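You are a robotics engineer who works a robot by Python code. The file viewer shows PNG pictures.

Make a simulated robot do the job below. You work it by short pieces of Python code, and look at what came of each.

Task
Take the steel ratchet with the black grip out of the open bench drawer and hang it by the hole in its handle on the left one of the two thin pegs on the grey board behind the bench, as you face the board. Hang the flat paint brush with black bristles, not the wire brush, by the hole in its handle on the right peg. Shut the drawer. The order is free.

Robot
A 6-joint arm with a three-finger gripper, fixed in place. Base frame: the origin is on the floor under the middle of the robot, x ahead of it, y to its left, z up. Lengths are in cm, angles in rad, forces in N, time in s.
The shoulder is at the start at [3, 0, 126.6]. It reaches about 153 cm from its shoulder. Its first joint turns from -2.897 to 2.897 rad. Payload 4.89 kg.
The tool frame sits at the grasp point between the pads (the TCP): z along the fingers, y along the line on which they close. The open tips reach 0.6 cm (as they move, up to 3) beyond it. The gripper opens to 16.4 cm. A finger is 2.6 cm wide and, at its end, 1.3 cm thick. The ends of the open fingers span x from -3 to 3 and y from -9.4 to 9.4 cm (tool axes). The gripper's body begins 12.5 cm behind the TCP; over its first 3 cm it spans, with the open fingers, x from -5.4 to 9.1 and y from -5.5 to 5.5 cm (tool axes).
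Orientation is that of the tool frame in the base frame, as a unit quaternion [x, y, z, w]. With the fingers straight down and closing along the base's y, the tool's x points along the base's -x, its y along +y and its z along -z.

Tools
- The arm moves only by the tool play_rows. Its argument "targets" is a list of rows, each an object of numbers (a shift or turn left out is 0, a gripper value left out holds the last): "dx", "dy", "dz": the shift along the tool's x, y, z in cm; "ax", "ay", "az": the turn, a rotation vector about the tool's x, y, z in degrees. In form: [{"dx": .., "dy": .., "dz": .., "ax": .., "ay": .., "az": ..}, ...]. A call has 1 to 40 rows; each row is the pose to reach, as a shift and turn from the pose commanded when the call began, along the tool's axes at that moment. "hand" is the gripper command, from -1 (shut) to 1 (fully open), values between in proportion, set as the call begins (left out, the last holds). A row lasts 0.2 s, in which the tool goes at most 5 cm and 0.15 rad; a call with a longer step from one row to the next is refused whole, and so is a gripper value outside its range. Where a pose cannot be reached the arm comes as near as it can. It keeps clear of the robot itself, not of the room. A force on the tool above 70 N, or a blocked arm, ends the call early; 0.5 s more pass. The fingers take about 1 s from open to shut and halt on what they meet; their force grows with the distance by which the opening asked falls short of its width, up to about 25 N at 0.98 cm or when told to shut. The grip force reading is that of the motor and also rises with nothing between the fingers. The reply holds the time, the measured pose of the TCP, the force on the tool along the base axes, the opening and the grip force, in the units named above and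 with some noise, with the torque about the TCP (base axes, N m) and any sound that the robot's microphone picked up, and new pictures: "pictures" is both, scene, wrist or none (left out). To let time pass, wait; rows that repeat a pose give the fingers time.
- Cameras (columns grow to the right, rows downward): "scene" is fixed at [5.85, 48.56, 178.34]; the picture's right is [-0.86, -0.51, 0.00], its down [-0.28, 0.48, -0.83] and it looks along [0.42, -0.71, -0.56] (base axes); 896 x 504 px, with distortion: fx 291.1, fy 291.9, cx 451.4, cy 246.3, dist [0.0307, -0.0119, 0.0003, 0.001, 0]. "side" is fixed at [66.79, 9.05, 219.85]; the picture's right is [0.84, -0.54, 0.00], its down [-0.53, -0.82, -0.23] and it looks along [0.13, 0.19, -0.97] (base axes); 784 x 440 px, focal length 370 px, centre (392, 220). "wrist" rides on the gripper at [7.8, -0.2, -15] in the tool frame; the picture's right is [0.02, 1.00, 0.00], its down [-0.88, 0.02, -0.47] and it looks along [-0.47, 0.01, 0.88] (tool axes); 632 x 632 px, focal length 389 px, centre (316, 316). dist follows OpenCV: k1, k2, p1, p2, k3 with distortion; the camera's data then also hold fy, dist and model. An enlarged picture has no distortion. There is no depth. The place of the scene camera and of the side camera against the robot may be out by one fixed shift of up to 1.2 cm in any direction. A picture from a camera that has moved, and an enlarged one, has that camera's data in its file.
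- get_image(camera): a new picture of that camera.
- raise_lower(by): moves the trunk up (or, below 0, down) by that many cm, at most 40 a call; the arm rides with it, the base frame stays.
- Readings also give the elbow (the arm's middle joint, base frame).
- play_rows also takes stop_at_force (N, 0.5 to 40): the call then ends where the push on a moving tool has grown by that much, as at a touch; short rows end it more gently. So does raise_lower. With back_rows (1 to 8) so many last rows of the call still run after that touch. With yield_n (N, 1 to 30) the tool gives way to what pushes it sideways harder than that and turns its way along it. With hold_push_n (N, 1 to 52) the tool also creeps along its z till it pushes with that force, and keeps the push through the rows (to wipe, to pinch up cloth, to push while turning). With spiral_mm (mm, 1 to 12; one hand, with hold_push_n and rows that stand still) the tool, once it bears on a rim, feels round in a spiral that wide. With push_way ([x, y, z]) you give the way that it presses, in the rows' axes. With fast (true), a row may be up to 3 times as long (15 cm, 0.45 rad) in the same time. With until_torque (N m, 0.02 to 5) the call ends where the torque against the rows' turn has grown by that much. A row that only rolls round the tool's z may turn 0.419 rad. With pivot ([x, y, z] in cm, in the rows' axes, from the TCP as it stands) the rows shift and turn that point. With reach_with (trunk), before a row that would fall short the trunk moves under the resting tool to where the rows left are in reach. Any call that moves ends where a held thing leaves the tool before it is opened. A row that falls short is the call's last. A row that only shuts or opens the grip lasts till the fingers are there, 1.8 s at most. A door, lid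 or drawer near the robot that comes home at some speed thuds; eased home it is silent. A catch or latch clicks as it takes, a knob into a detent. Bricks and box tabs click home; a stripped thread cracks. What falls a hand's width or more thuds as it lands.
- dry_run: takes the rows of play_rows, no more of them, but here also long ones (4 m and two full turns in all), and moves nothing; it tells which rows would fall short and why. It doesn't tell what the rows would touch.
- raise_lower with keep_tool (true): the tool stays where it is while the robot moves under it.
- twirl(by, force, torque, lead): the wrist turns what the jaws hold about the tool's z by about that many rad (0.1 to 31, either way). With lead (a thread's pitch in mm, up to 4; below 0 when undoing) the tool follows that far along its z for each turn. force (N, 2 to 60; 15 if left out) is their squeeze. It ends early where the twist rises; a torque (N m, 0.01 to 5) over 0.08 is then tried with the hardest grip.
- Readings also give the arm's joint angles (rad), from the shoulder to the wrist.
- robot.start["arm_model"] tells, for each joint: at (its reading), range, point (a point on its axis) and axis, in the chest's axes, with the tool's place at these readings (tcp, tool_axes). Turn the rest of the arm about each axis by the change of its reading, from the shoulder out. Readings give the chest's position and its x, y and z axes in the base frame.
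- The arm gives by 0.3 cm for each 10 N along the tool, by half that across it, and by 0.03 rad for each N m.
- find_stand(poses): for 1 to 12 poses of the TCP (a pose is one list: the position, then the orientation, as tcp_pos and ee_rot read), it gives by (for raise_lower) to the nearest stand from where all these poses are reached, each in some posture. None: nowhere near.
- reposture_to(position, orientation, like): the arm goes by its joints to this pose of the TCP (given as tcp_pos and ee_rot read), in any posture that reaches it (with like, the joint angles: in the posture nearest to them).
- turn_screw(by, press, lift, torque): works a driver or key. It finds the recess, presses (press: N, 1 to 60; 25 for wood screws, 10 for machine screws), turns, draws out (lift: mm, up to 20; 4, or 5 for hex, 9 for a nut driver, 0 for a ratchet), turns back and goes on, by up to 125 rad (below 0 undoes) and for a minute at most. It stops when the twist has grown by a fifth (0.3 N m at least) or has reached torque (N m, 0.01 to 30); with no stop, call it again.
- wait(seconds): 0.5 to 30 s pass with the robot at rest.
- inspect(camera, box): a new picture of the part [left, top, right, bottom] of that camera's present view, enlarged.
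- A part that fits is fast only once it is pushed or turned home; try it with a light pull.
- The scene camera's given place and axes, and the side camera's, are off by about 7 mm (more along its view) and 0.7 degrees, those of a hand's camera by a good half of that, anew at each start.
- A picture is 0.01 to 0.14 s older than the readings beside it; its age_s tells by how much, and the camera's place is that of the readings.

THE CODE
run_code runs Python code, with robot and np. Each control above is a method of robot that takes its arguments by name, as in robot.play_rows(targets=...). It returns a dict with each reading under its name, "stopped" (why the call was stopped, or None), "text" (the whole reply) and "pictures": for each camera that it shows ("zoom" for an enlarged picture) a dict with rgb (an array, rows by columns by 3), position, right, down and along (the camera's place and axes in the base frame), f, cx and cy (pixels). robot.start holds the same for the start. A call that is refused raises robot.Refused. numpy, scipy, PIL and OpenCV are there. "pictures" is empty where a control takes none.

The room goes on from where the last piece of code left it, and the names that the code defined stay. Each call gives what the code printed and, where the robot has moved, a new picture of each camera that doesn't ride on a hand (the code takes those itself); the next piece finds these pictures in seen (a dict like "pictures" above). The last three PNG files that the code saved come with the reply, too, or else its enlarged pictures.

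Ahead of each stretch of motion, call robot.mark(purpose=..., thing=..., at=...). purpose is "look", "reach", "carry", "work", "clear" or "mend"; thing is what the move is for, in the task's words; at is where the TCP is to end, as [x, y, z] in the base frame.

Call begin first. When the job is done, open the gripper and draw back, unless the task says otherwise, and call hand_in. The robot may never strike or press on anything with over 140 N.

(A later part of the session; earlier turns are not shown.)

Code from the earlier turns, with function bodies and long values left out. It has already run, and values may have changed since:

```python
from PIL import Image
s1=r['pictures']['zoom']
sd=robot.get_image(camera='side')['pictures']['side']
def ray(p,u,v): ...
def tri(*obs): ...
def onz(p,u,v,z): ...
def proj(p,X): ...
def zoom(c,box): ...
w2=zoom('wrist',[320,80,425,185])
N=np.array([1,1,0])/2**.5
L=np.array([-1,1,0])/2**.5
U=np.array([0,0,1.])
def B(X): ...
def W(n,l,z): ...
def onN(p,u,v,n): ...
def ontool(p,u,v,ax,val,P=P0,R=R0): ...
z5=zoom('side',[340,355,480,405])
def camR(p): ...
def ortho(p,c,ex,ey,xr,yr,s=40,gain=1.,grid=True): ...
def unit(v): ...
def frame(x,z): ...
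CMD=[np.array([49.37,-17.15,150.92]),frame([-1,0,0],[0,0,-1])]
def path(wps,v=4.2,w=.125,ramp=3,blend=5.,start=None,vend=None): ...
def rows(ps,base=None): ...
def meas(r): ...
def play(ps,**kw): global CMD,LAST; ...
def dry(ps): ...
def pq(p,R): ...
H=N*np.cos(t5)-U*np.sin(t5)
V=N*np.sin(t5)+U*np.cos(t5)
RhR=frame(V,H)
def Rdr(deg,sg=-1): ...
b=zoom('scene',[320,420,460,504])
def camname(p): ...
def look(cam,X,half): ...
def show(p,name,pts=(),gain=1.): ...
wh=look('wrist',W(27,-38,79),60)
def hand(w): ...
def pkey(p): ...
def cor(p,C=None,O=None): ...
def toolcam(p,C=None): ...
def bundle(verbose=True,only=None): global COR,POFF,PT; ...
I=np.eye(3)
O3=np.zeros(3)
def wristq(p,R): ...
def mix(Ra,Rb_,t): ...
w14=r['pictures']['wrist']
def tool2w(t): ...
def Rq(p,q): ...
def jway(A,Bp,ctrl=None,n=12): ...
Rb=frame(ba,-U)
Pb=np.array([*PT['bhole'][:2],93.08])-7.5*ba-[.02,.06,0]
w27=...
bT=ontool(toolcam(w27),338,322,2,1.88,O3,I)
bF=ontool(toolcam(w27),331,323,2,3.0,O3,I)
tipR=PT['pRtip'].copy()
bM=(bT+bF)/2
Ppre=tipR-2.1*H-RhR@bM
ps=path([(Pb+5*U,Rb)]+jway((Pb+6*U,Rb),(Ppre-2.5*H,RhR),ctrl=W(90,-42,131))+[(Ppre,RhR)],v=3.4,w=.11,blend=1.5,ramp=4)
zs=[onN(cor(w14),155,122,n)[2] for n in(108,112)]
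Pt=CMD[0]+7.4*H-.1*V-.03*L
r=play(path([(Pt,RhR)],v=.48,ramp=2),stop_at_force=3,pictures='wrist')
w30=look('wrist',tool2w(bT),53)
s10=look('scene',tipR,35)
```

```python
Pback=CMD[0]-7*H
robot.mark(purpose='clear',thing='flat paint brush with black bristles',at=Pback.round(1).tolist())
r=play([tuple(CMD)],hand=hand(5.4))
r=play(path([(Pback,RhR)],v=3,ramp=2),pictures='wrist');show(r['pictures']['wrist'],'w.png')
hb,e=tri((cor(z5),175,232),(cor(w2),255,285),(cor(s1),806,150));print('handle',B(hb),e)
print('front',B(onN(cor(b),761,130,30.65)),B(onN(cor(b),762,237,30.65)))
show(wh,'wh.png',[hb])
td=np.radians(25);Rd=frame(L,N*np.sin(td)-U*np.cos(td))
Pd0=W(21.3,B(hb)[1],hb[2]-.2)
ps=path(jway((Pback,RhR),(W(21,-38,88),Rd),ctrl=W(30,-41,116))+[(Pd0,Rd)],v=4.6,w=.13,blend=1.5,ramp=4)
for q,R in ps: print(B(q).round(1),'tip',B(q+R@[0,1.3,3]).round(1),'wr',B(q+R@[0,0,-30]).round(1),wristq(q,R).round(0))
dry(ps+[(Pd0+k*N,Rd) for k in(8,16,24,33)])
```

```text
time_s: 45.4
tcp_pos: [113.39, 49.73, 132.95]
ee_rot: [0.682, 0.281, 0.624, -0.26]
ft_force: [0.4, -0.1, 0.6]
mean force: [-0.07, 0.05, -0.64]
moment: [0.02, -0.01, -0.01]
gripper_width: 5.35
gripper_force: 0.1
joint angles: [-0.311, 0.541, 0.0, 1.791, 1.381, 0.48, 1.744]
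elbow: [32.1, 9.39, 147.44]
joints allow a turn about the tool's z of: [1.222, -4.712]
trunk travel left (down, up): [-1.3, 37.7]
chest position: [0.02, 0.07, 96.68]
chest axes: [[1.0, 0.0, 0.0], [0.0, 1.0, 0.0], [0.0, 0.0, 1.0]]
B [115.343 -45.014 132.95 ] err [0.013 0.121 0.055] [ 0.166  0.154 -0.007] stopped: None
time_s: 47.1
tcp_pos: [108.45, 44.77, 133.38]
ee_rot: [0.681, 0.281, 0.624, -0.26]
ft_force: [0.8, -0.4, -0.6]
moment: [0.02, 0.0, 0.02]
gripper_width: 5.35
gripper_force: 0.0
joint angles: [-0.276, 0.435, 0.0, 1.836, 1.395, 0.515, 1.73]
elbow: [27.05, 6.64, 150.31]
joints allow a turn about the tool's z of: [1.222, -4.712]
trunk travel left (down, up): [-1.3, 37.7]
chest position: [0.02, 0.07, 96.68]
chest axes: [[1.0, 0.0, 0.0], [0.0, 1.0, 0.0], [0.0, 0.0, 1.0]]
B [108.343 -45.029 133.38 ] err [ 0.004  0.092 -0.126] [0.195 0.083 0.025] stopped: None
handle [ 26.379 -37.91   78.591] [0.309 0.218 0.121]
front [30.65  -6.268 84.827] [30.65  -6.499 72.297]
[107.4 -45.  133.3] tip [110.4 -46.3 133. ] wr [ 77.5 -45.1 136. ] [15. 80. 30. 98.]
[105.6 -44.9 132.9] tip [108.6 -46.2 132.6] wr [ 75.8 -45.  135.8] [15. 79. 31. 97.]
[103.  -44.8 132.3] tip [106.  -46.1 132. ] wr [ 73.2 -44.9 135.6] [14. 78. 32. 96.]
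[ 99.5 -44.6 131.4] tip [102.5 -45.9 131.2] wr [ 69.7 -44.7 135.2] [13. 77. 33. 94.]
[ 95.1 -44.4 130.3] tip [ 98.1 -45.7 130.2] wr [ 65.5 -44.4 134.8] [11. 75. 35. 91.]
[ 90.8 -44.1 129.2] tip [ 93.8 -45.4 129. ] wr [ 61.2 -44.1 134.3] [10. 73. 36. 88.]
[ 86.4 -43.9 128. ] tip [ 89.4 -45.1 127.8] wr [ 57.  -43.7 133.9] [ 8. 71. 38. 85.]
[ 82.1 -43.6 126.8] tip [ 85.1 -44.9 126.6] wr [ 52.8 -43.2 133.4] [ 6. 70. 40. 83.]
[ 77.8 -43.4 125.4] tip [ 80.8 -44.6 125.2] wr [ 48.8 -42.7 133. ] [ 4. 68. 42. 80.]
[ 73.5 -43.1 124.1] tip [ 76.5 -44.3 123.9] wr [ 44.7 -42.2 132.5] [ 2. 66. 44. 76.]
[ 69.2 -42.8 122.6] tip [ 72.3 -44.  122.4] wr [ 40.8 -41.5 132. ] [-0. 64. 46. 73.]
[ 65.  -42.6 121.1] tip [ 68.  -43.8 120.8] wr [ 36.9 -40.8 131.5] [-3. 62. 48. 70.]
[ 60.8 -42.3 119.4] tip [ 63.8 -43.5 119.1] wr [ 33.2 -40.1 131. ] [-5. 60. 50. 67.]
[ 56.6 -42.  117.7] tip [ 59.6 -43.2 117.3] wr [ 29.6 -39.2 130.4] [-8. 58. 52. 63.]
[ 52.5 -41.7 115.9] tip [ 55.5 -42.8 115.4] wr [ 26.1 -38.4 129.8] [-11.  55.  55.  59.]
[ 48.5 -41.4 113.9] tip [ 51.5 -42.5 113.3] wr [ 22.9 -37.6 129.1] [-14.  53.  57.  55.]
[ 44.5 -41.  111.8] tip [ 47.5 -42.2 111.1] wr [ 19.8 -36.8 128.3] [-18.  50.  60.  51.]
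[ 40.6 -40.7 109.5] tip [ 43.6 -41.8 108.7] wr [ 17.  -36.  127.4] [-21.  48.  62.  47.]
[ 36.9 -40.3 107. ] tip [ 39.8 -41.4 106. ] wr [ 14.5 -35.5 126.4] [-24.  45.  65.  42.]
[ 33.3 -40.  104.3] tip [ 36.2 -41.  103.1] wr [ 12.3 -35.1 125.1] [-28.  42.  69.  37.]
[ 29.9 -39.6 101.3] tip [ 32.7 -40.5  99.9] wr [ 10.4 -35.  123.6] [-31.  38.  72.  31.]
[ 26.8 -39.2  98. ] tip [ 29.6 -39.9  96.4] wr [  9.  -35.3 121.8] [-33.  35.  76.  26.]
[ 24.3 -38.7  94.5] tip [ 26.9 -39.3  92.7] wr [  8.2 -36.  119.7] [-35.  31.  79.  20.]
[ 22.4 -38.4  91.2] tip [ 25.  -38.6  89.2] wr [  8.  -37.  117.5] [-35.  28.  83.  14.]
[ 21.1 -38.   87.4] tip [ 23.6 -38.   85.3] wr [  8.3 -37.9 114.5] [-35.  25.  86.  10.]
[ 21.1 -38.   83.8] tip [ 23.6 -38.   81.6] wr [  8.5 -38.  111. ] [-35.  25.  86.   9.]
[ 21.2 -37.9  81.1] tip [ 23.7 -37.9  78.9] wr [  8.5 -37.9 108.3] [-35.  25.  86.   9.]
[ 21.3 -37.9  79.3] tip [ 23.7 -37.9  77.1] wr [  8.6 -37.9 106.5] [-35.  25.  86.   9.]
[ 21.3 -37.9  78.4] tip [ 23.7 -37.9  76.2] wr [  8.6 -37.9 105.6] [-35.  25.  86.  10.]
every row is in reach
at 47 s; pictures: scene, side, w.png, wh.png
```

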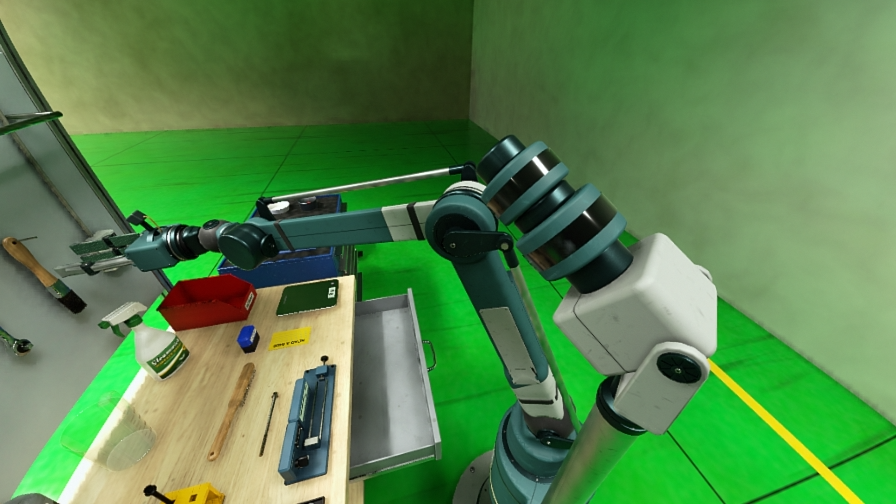

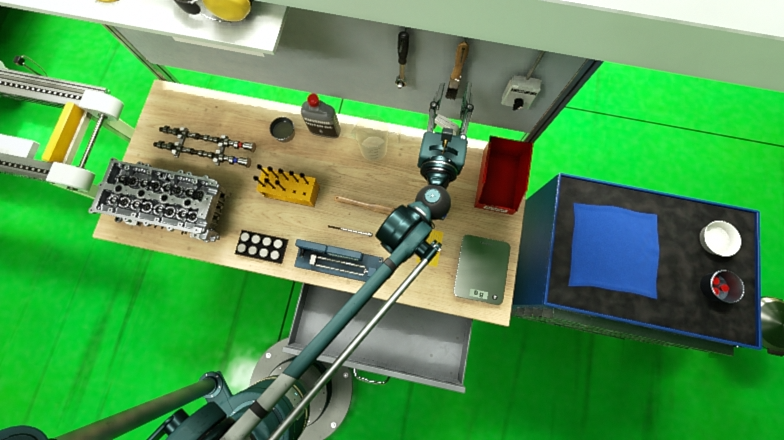

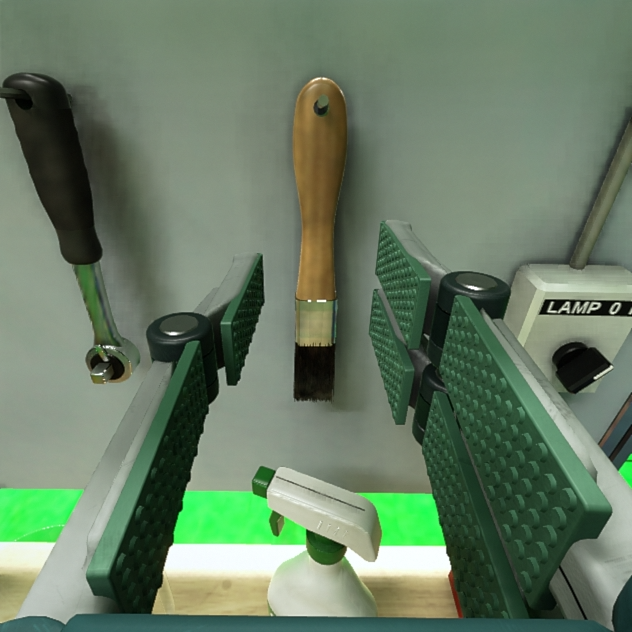

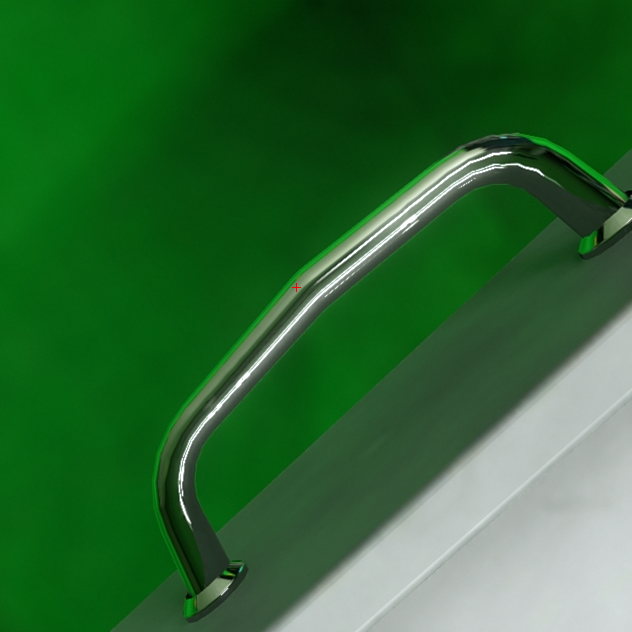

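```python
Pd0=W(22.5,-37.9,78.0)
ps=path(jway((Pback,RhR),(W(22,-38,88),Rd),ctrl=W(31,-41,116))+[(Pd0,Rd)],v=4.6,w=.13,blend=1.5,ramp=4)
robot.mark(purpose='reach',thing='bench drawer',at=Pd0.round(1).tolist())
r=play(ps,hand=-1,pictures='wrist');show(r['pictures']['wrist'],'w.png',[hb])
s11=look('scene',hb,35);show(s11,'s11.png',[],1.2)
```

```text
time_s: 53.4
tcp_pos: [42.68, -10.83, 77.94]
ee_rot: [0.375, 0.901, 0.199, 0.084]
ft_force: [0.7, -0.4, -0.2]
moment: [0.01, 0.01, 0.02]
gripper_width: 0.0
gripper_force: 17.9
joint angles: [0.571, 0.103, 0.0, 2.758, 0.429, 1.478, 0.197]
elbow: [8.25, -3.45, 155.77]
joints allow a turn about the tool's z of: [2.793, -3.142]
trunk travel left (down, up): [-1.3, 37.7]
chest position: [0.02, 0.07, 96.68]
chest axes: [[1.0, 0.0, 0.0], [0.0, 1.0, 0.0], [0.0, 0.0, 1.0]]
B [ 22.521 -37.837  77.94 ] err [-0.029  0.059 -0.06 ] [-0.114 -0.057 -0.221] stopped: None
at 53 s; pictures: scene, side, w.png, s11.png
```

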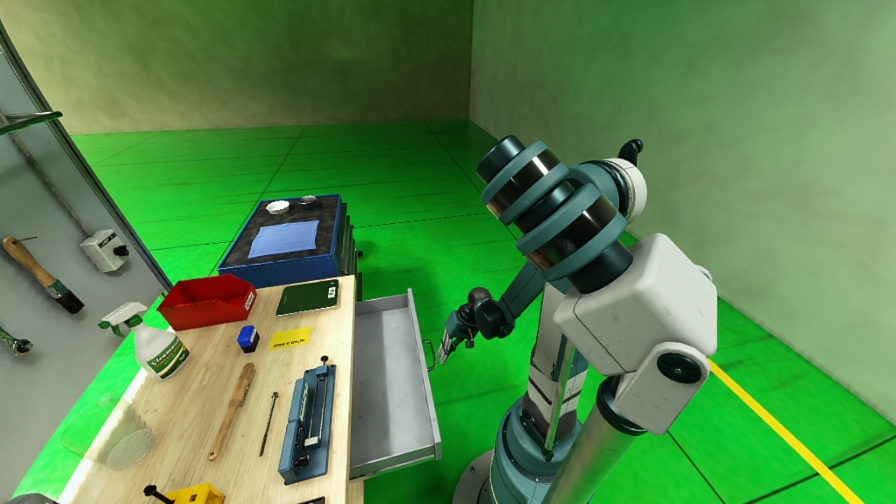

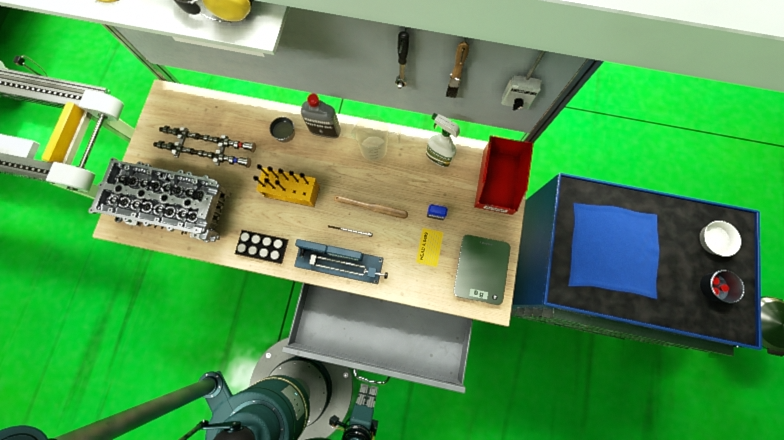

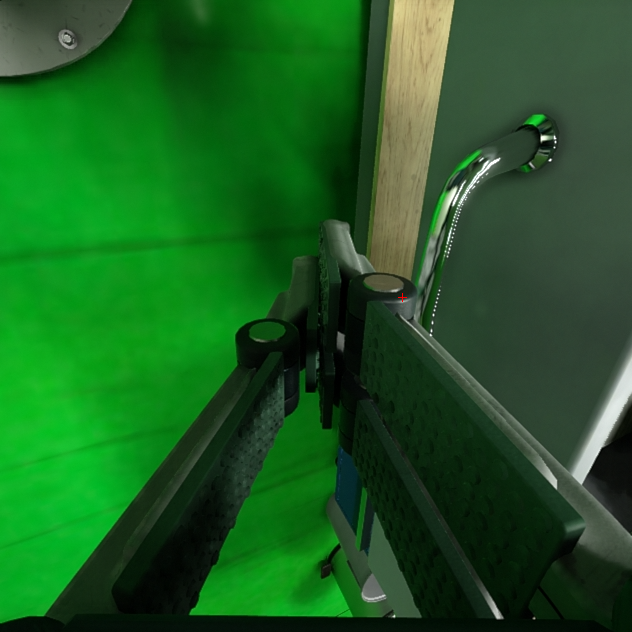

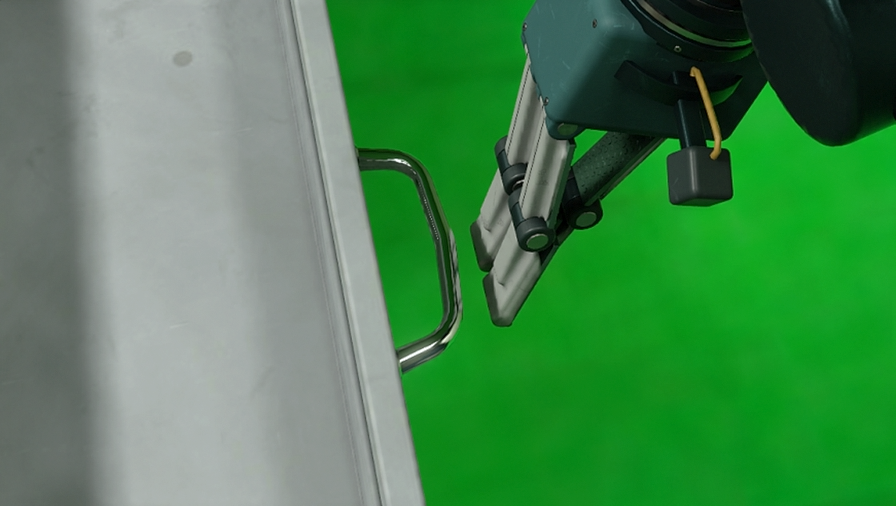

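```python
robot.mark(purpose='work',thing='bench drawer',at=W(50,-37.9,78).round(1).tolist())
r=play(path([(W(45.5,-37.9,78),Rd)],v=1.4,ramp=5))
if not r['stopped'] and np.linalg.norm(r['ft_force'])<30:
    r=play(path([(W(54,-37.9,78),Rd)],v=.3,ramp=1),stop_at_force=14,pictures='wrist');w31=r['pictures']['wrist'];show(w31,'w.png',[],1.3)
s12=look('scene',CMD[0]+5*N,80);show(s12,'s12.png',[],1.2)
z10=look('side',CMD[0]+5*N,70);show(z10,'z10.png',[],1.2)
```

```text
time_s: 58.1
tcp_pos: [58.96, 5.47, 77.92]
ee_rot: [0.373, 0.903, 0.198, 0.085]
ft_force: [-5.3, -2.5, -5.5]
moment: [-0.09, -0.07, 0.08]
gripper_width: 0.0
gripper_force: 17.4
joint angles: [0.073, 0.234, 0.0, 2.698, 0.337, 1.29, 0.665]
elbow: [16.73, -0.92, 154.42]
joints allow a turn about the tool's z of: [2.269, -3.665]
trunk travel left (down, up): [-1.3, 37.7]
chest position: [0.02, 0.07, 96.68]
chest axes: [[1.0, 0.0, 0.0], [0.0, 1.0, 0.0], [0.0, 0.0, 1.0]]
B [ 45.559 -37.823  77.92 ] err [-0.013  0.096 -0.08 ] [-0.325 -0.145  0.039] stopped: None
time_s: 64.5
tcp_pos: [64.89, 11.34, 78.01]
ee_rot: [0.375, 0.901, 0.199, 0.083]
ft_force: [-0.3, -0.3, -0.3]
moment: [-0.02, 0.0, 0.04]
gripper_width: 0.0
gripper_force: 17.5
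joint angles: [-0.049, 0.3, 0.0, 2.655, 0.302, 1.251, 0.787]
elbow: [20.31, 0.8, 153.81]
joints allow a turn about the tool's z of: [2.094, -3.665]
trunk travel left (down, up): [-1.3, 37.7]
chest position: [0.02, 0.07, 96.68]
chest axes: [[1.0, 0.0, 0.0], [0.0, 1.0, 0.0], [0.0, 0.0, 1.0]]
heard: click
B [ 53.903 -37.866  78.01 ] err [-0.093 -0.044  0.01 ] [-0.071  0.046 -0.199] stopped: None
at 65 s; pictures: scene, side, w.png, s12.png, z10.png
```

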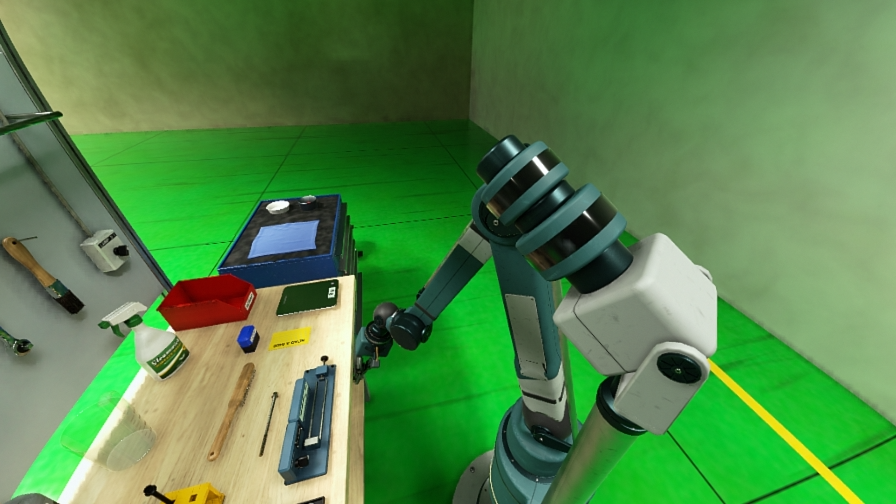

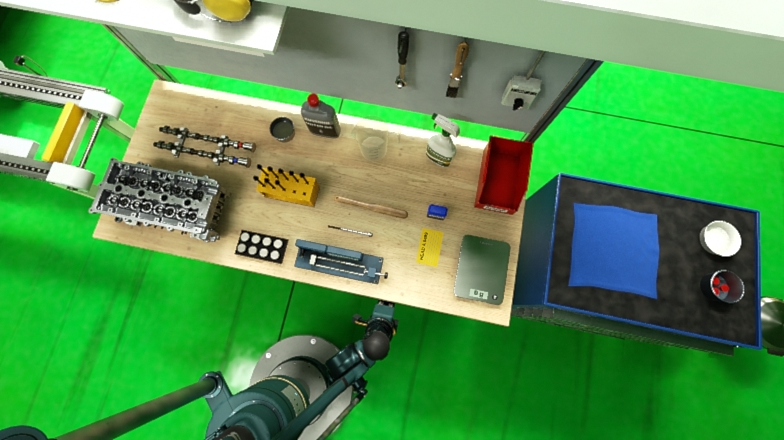

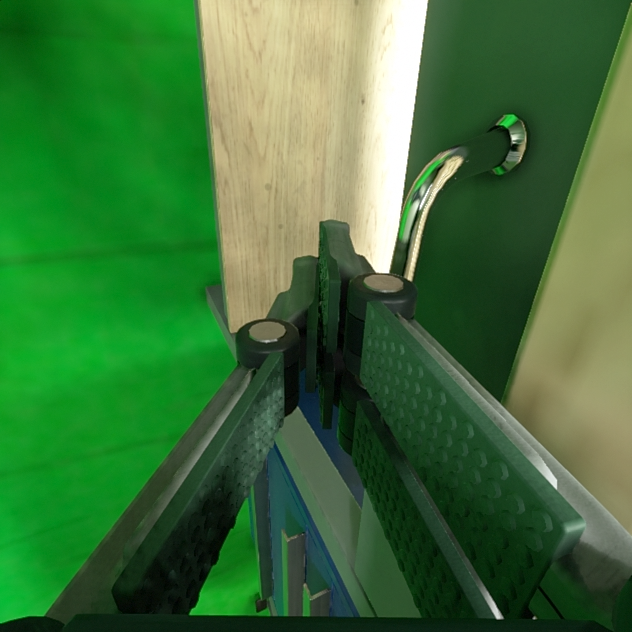

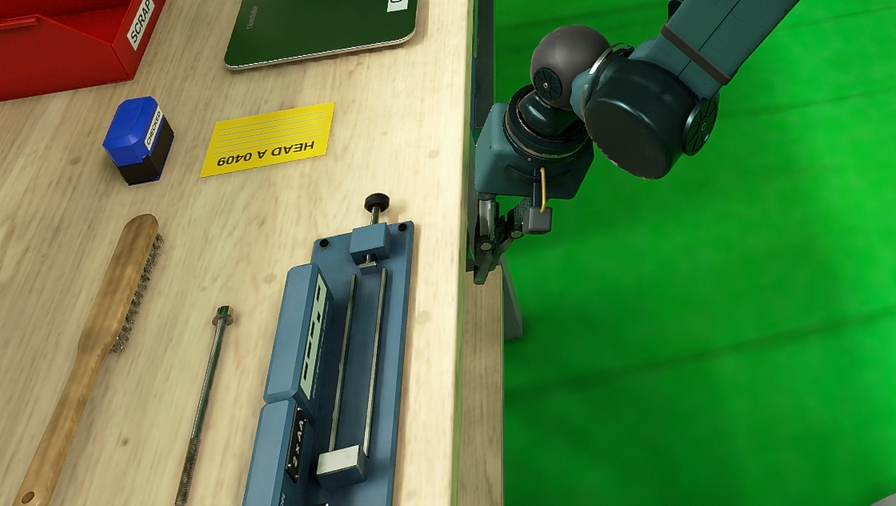

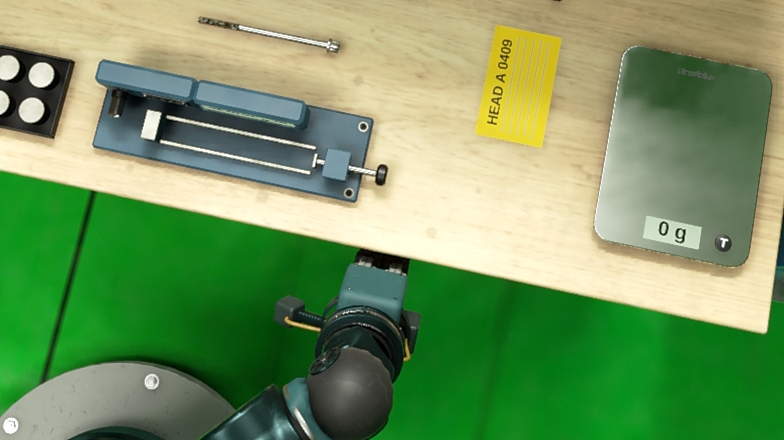

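```python
w32=zoom('wrist',[455,90,561,196])
td=np.radians(37);Rd2=frame(L,N*np.sin(td)-U*np.cos(td))
ps=path([(W(54.5,-37.9,77.75),Rd2),(W(56.4,-37.9,77.75),Rd2)],v=.2,w=.055,blend=.1,ramp=1);print(len(ps))
t=robot.dry_run(targets=rows(ps))['text'];print(t)
if 'every row' in t:
    robot.mark(purpose='work',thing='bench drawer',at=W(55.2,-37.9,77.75).round(1).tolist())
    r=play(ps,stop_at_force=11,pictures='wrist');w33=r['pictures']['wrist'];show(w33,'w.png',[],1.3)
    s13=look('scene',CMD[0]+5*U,35);show(s13,'s13.png',[],1.3)
    def onL(p,u,v,l):
        o,d=ray(p,u,v);return o+d*(l-o@L)/(d@L)
    hf=onL(cor(w31),511,144,-31.5);print('handle foot before',B(hf),'expected now at',proj(cor(w33),hf))
```

```text
15
every row is in reach
time_s: 67.1
tcp_pos: [65.75, 12.08, 77.72]
ee_rot: [0.363, 0.876, 0.293, 0.121]
ft_force: [-1.0, -1.1, 0.6]
moment: [0.02, -0.02, 0.04]
gripper_width: 0.0
gripper_force: 17.6
joint angles: [0.01, 0.346, 0.0, 2.766, 0.492, 1.136, 0.667]
elbow: [23.06, -0.14, 152.56]
joints allow a turn about the tool's z of: [2.269, -3.665]
trunk travel left (down, up): [-1.3, 37.7]
chest position: [0.02, 0.07, 96.68]
chest axes: [[1.0, 0.0, 0.0], [0.0, 1.0, 0.0], [0.0, 0.0, 1.0]]
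stopped in row 10: the force on the tool changed by as much as was asked; the commanded pose now lies on the row's line, as far along as the tool got
B [ 55.034 -37.95   77.72 ] err [-0.93  -1.001 -0.03 ] [ 0.008  0.05  -0.003] stopped: stopped in row 10: the force on the tool changed by as much as was asked; the commanded pose now lies on the row's line, as far along as the tool got
handle foot before [ 61.551 -31.5    79.443] expected now at [476.064 142.443]
at 67 s; pictures: scene, side, w.png, s13.png
```

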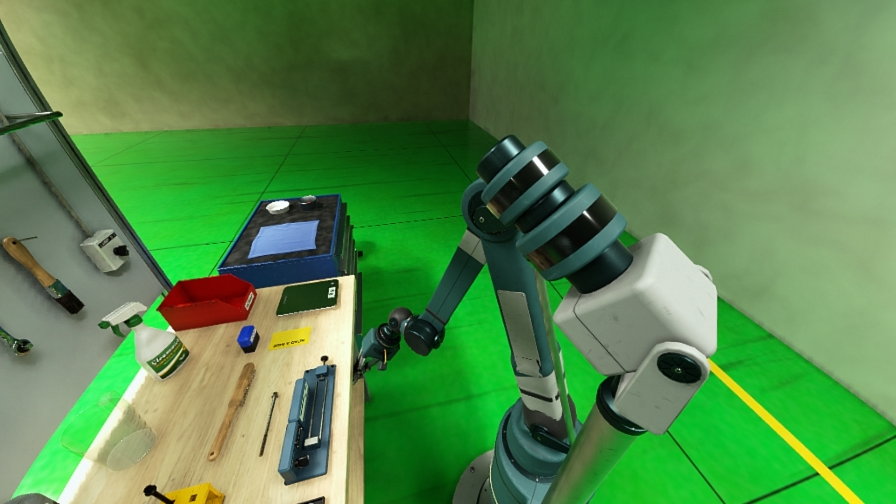

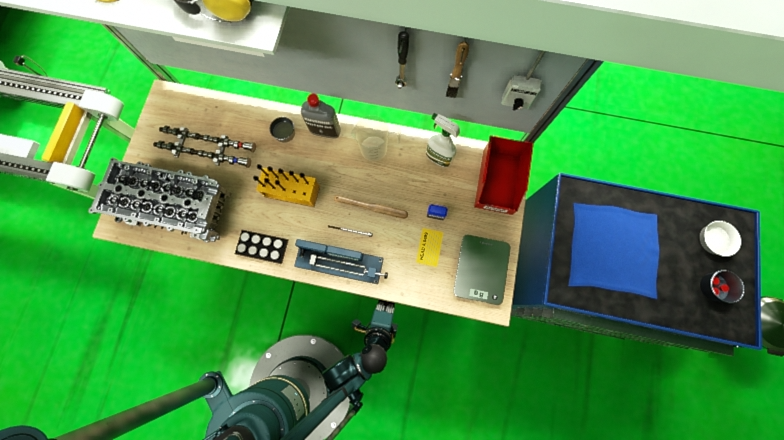

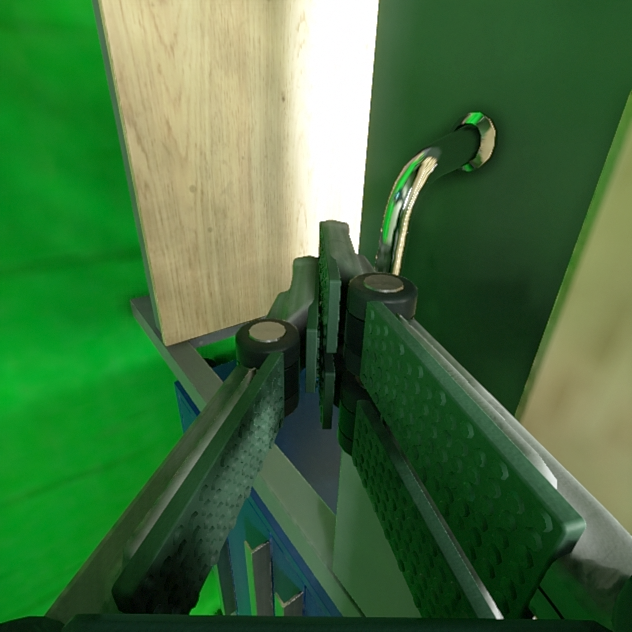

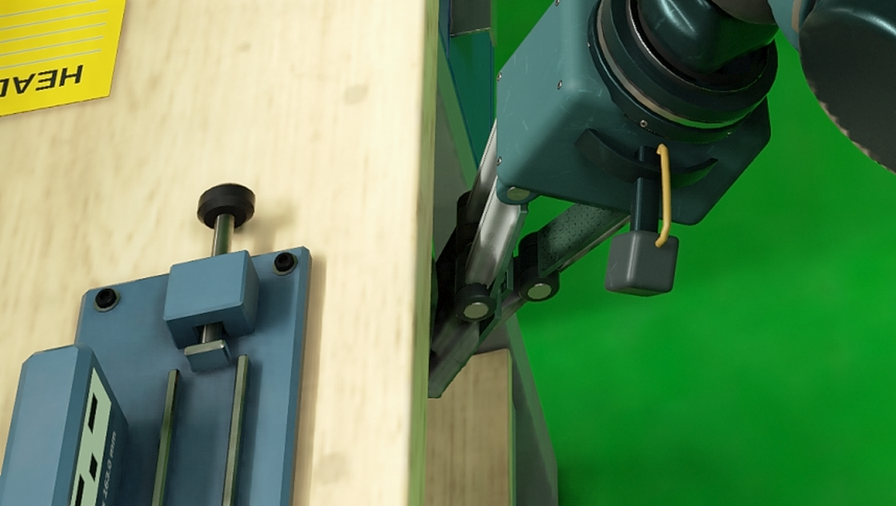

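```python
Pe=W(37,-38,86)
robot.mark(purpose='clear',thing='bench drawer',at=Pe.round(1).tolist())
r=play(path([(W(48,-37.9,79),Rd2)],v=3,ramp=2))
r=play(path([(Pe,Rd2)],v=3,ramp=2),hand=1,pictures='wrist');show(r['pictures']['wrist'],'w.png',[],1.3)
print('handle foot expected',proj(cor(r['pictures']['wrist']),hf))
z11=zoom('side',[370,15,550,115]);show(z11,'z11.png',[],1.3)
sd2=robot.get_image(camera='side')['pictures']['side']
Image.fromarray(np.vstack([sd['rgb'][60:340,80:560],sd2['rgb'][60:340,80:560]])).resize((960,1120),Image.LANCZOS).save('cmp.png')
```

```text
time_s: 68.6
tcp_pos: [60.69, 7.34, 79.09]
ee_rot: [0.364, 0.876, 0.293, 0.121]
ft_force: [0.3, -0.5, 0.0]
moment: [-0.04, 0.01, 0.0]
gripper_width: 0.0
gripper_force: 17.6
joint angles: [0.12, 0.267, 0.0, 2.772, 0.536, 1.189, 0.562]
elbow: [18.43, -1.95, 153.45]
joints allow a turn about the tool's z of: [2.443, -3.491]
trunk travel left (down, up): [-1.3, 37.7]
chest position: [0.01, 0.07, 96.68]
chest axes: [[1.0, 0.0, 0.0001], [0.0, 1.0, 0.0], [-0.0001, 0.0, 1.0]]
B [ 48.104 -37.724  79.09 ] err [-0.05   0.198  0.09 ] [ 0.022  0.084 -0.103] stopped: None
time_s: 70.4
tcp_pos: [53.16, -0.68, 85.96]
ee_rot: [0.365, 0.875, 0.294, 0.121]
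ft_force: [-0.4, 0.3, 0.1]
moment: [0.01, 0.01, 0.0]
gripper_width: 16.41
gripper_force: 0.0
joint angles: [0.342, 0.009, 0.0, 2.578, 0.6, 1.309, 0.365]
elbow: [3.31, -0.05, 155.84]
joints allow a turn about the tool's z of: [2.618, -3.316]
trunk travel left (down, up): [-1.3, 37.7]
chest position: [0.02, 0.07, 96.68]
chest axes: [[1.0, 0.0, 0.0], [0.0, 1.0, 0.0], [0.0, 0.0, 1.0]]
B [ 37.109 -38.071  85.96 ] err [ 0.127  0.027 -0.04 ] [ 0.17   0.062 -0.231] stopped: None
handle foot expected [513.89  124.998]
at 70 s; pictures: scene, side, w.png, z11.png, cmp.png
```

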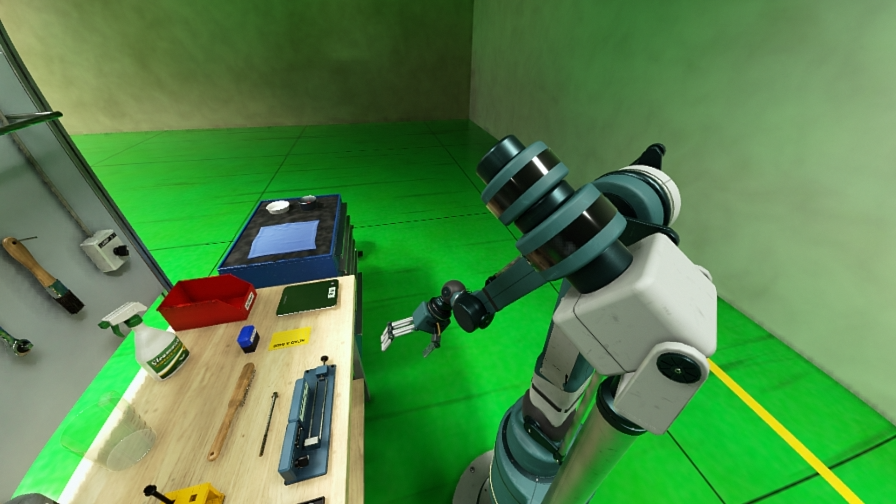

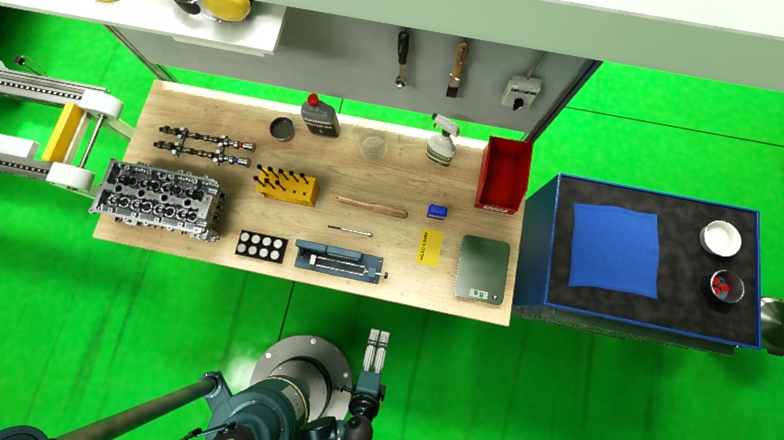

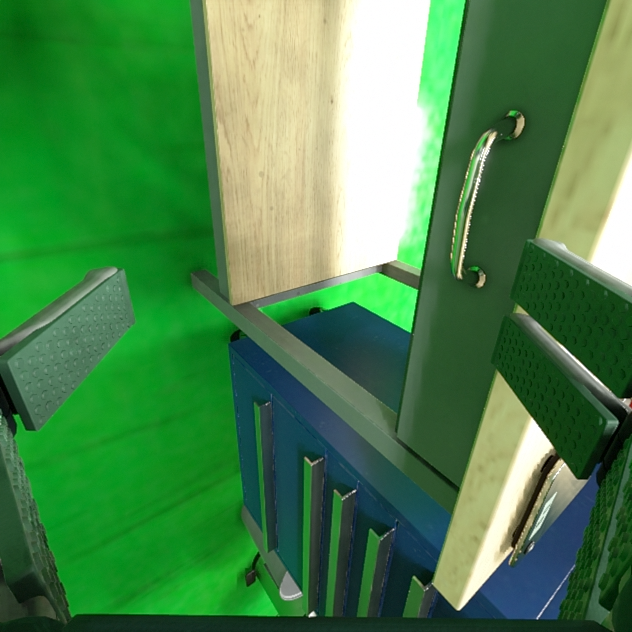

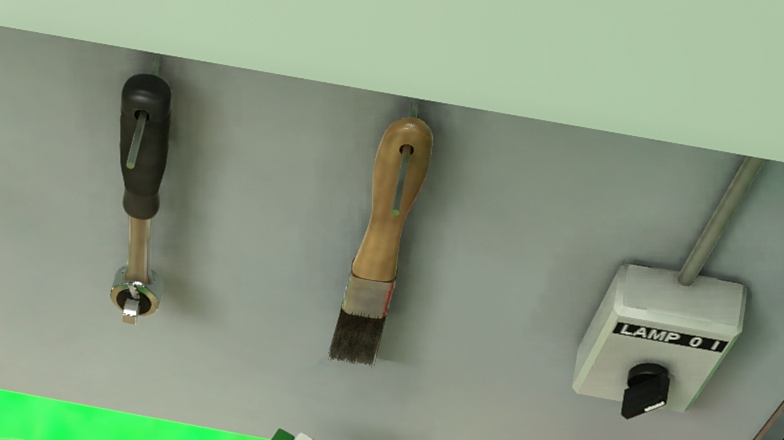

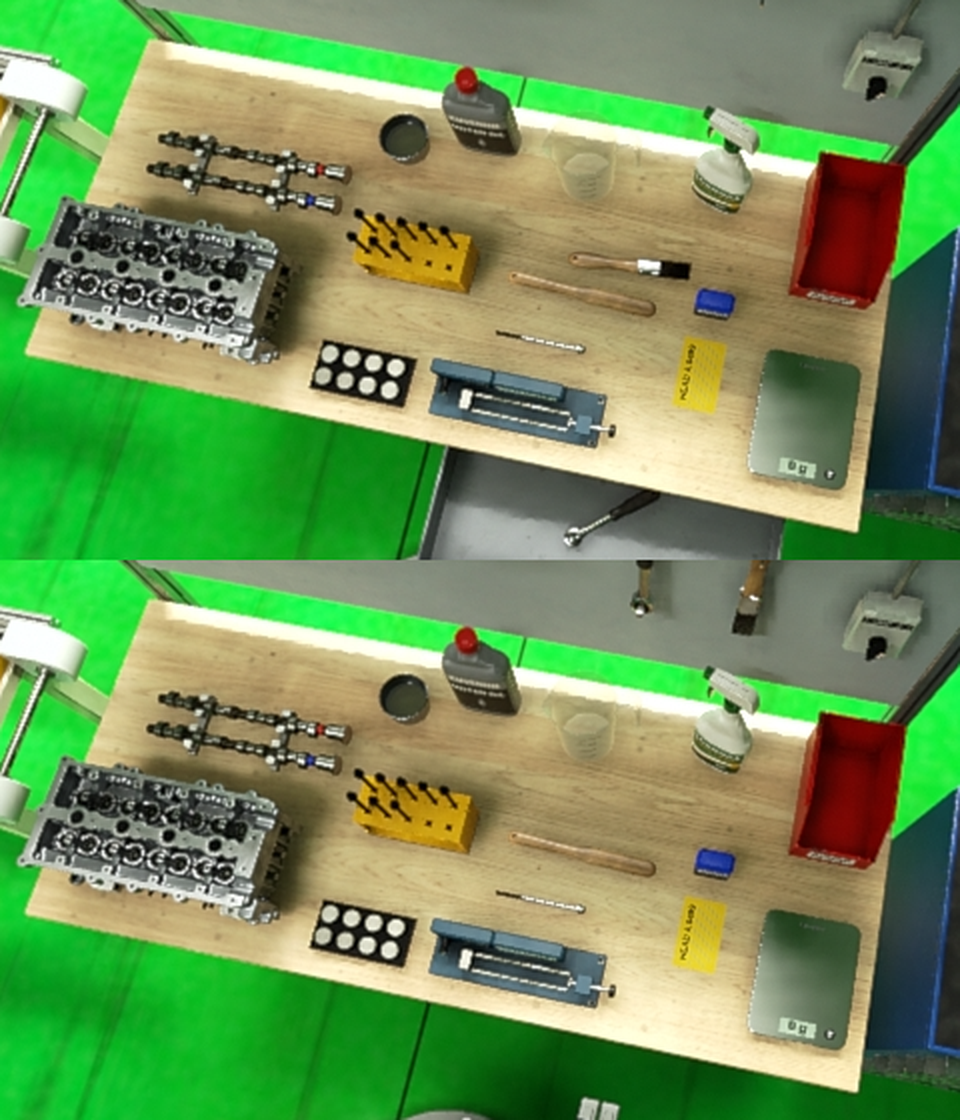

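Request:
hand_in()

```text
Handed in.
```

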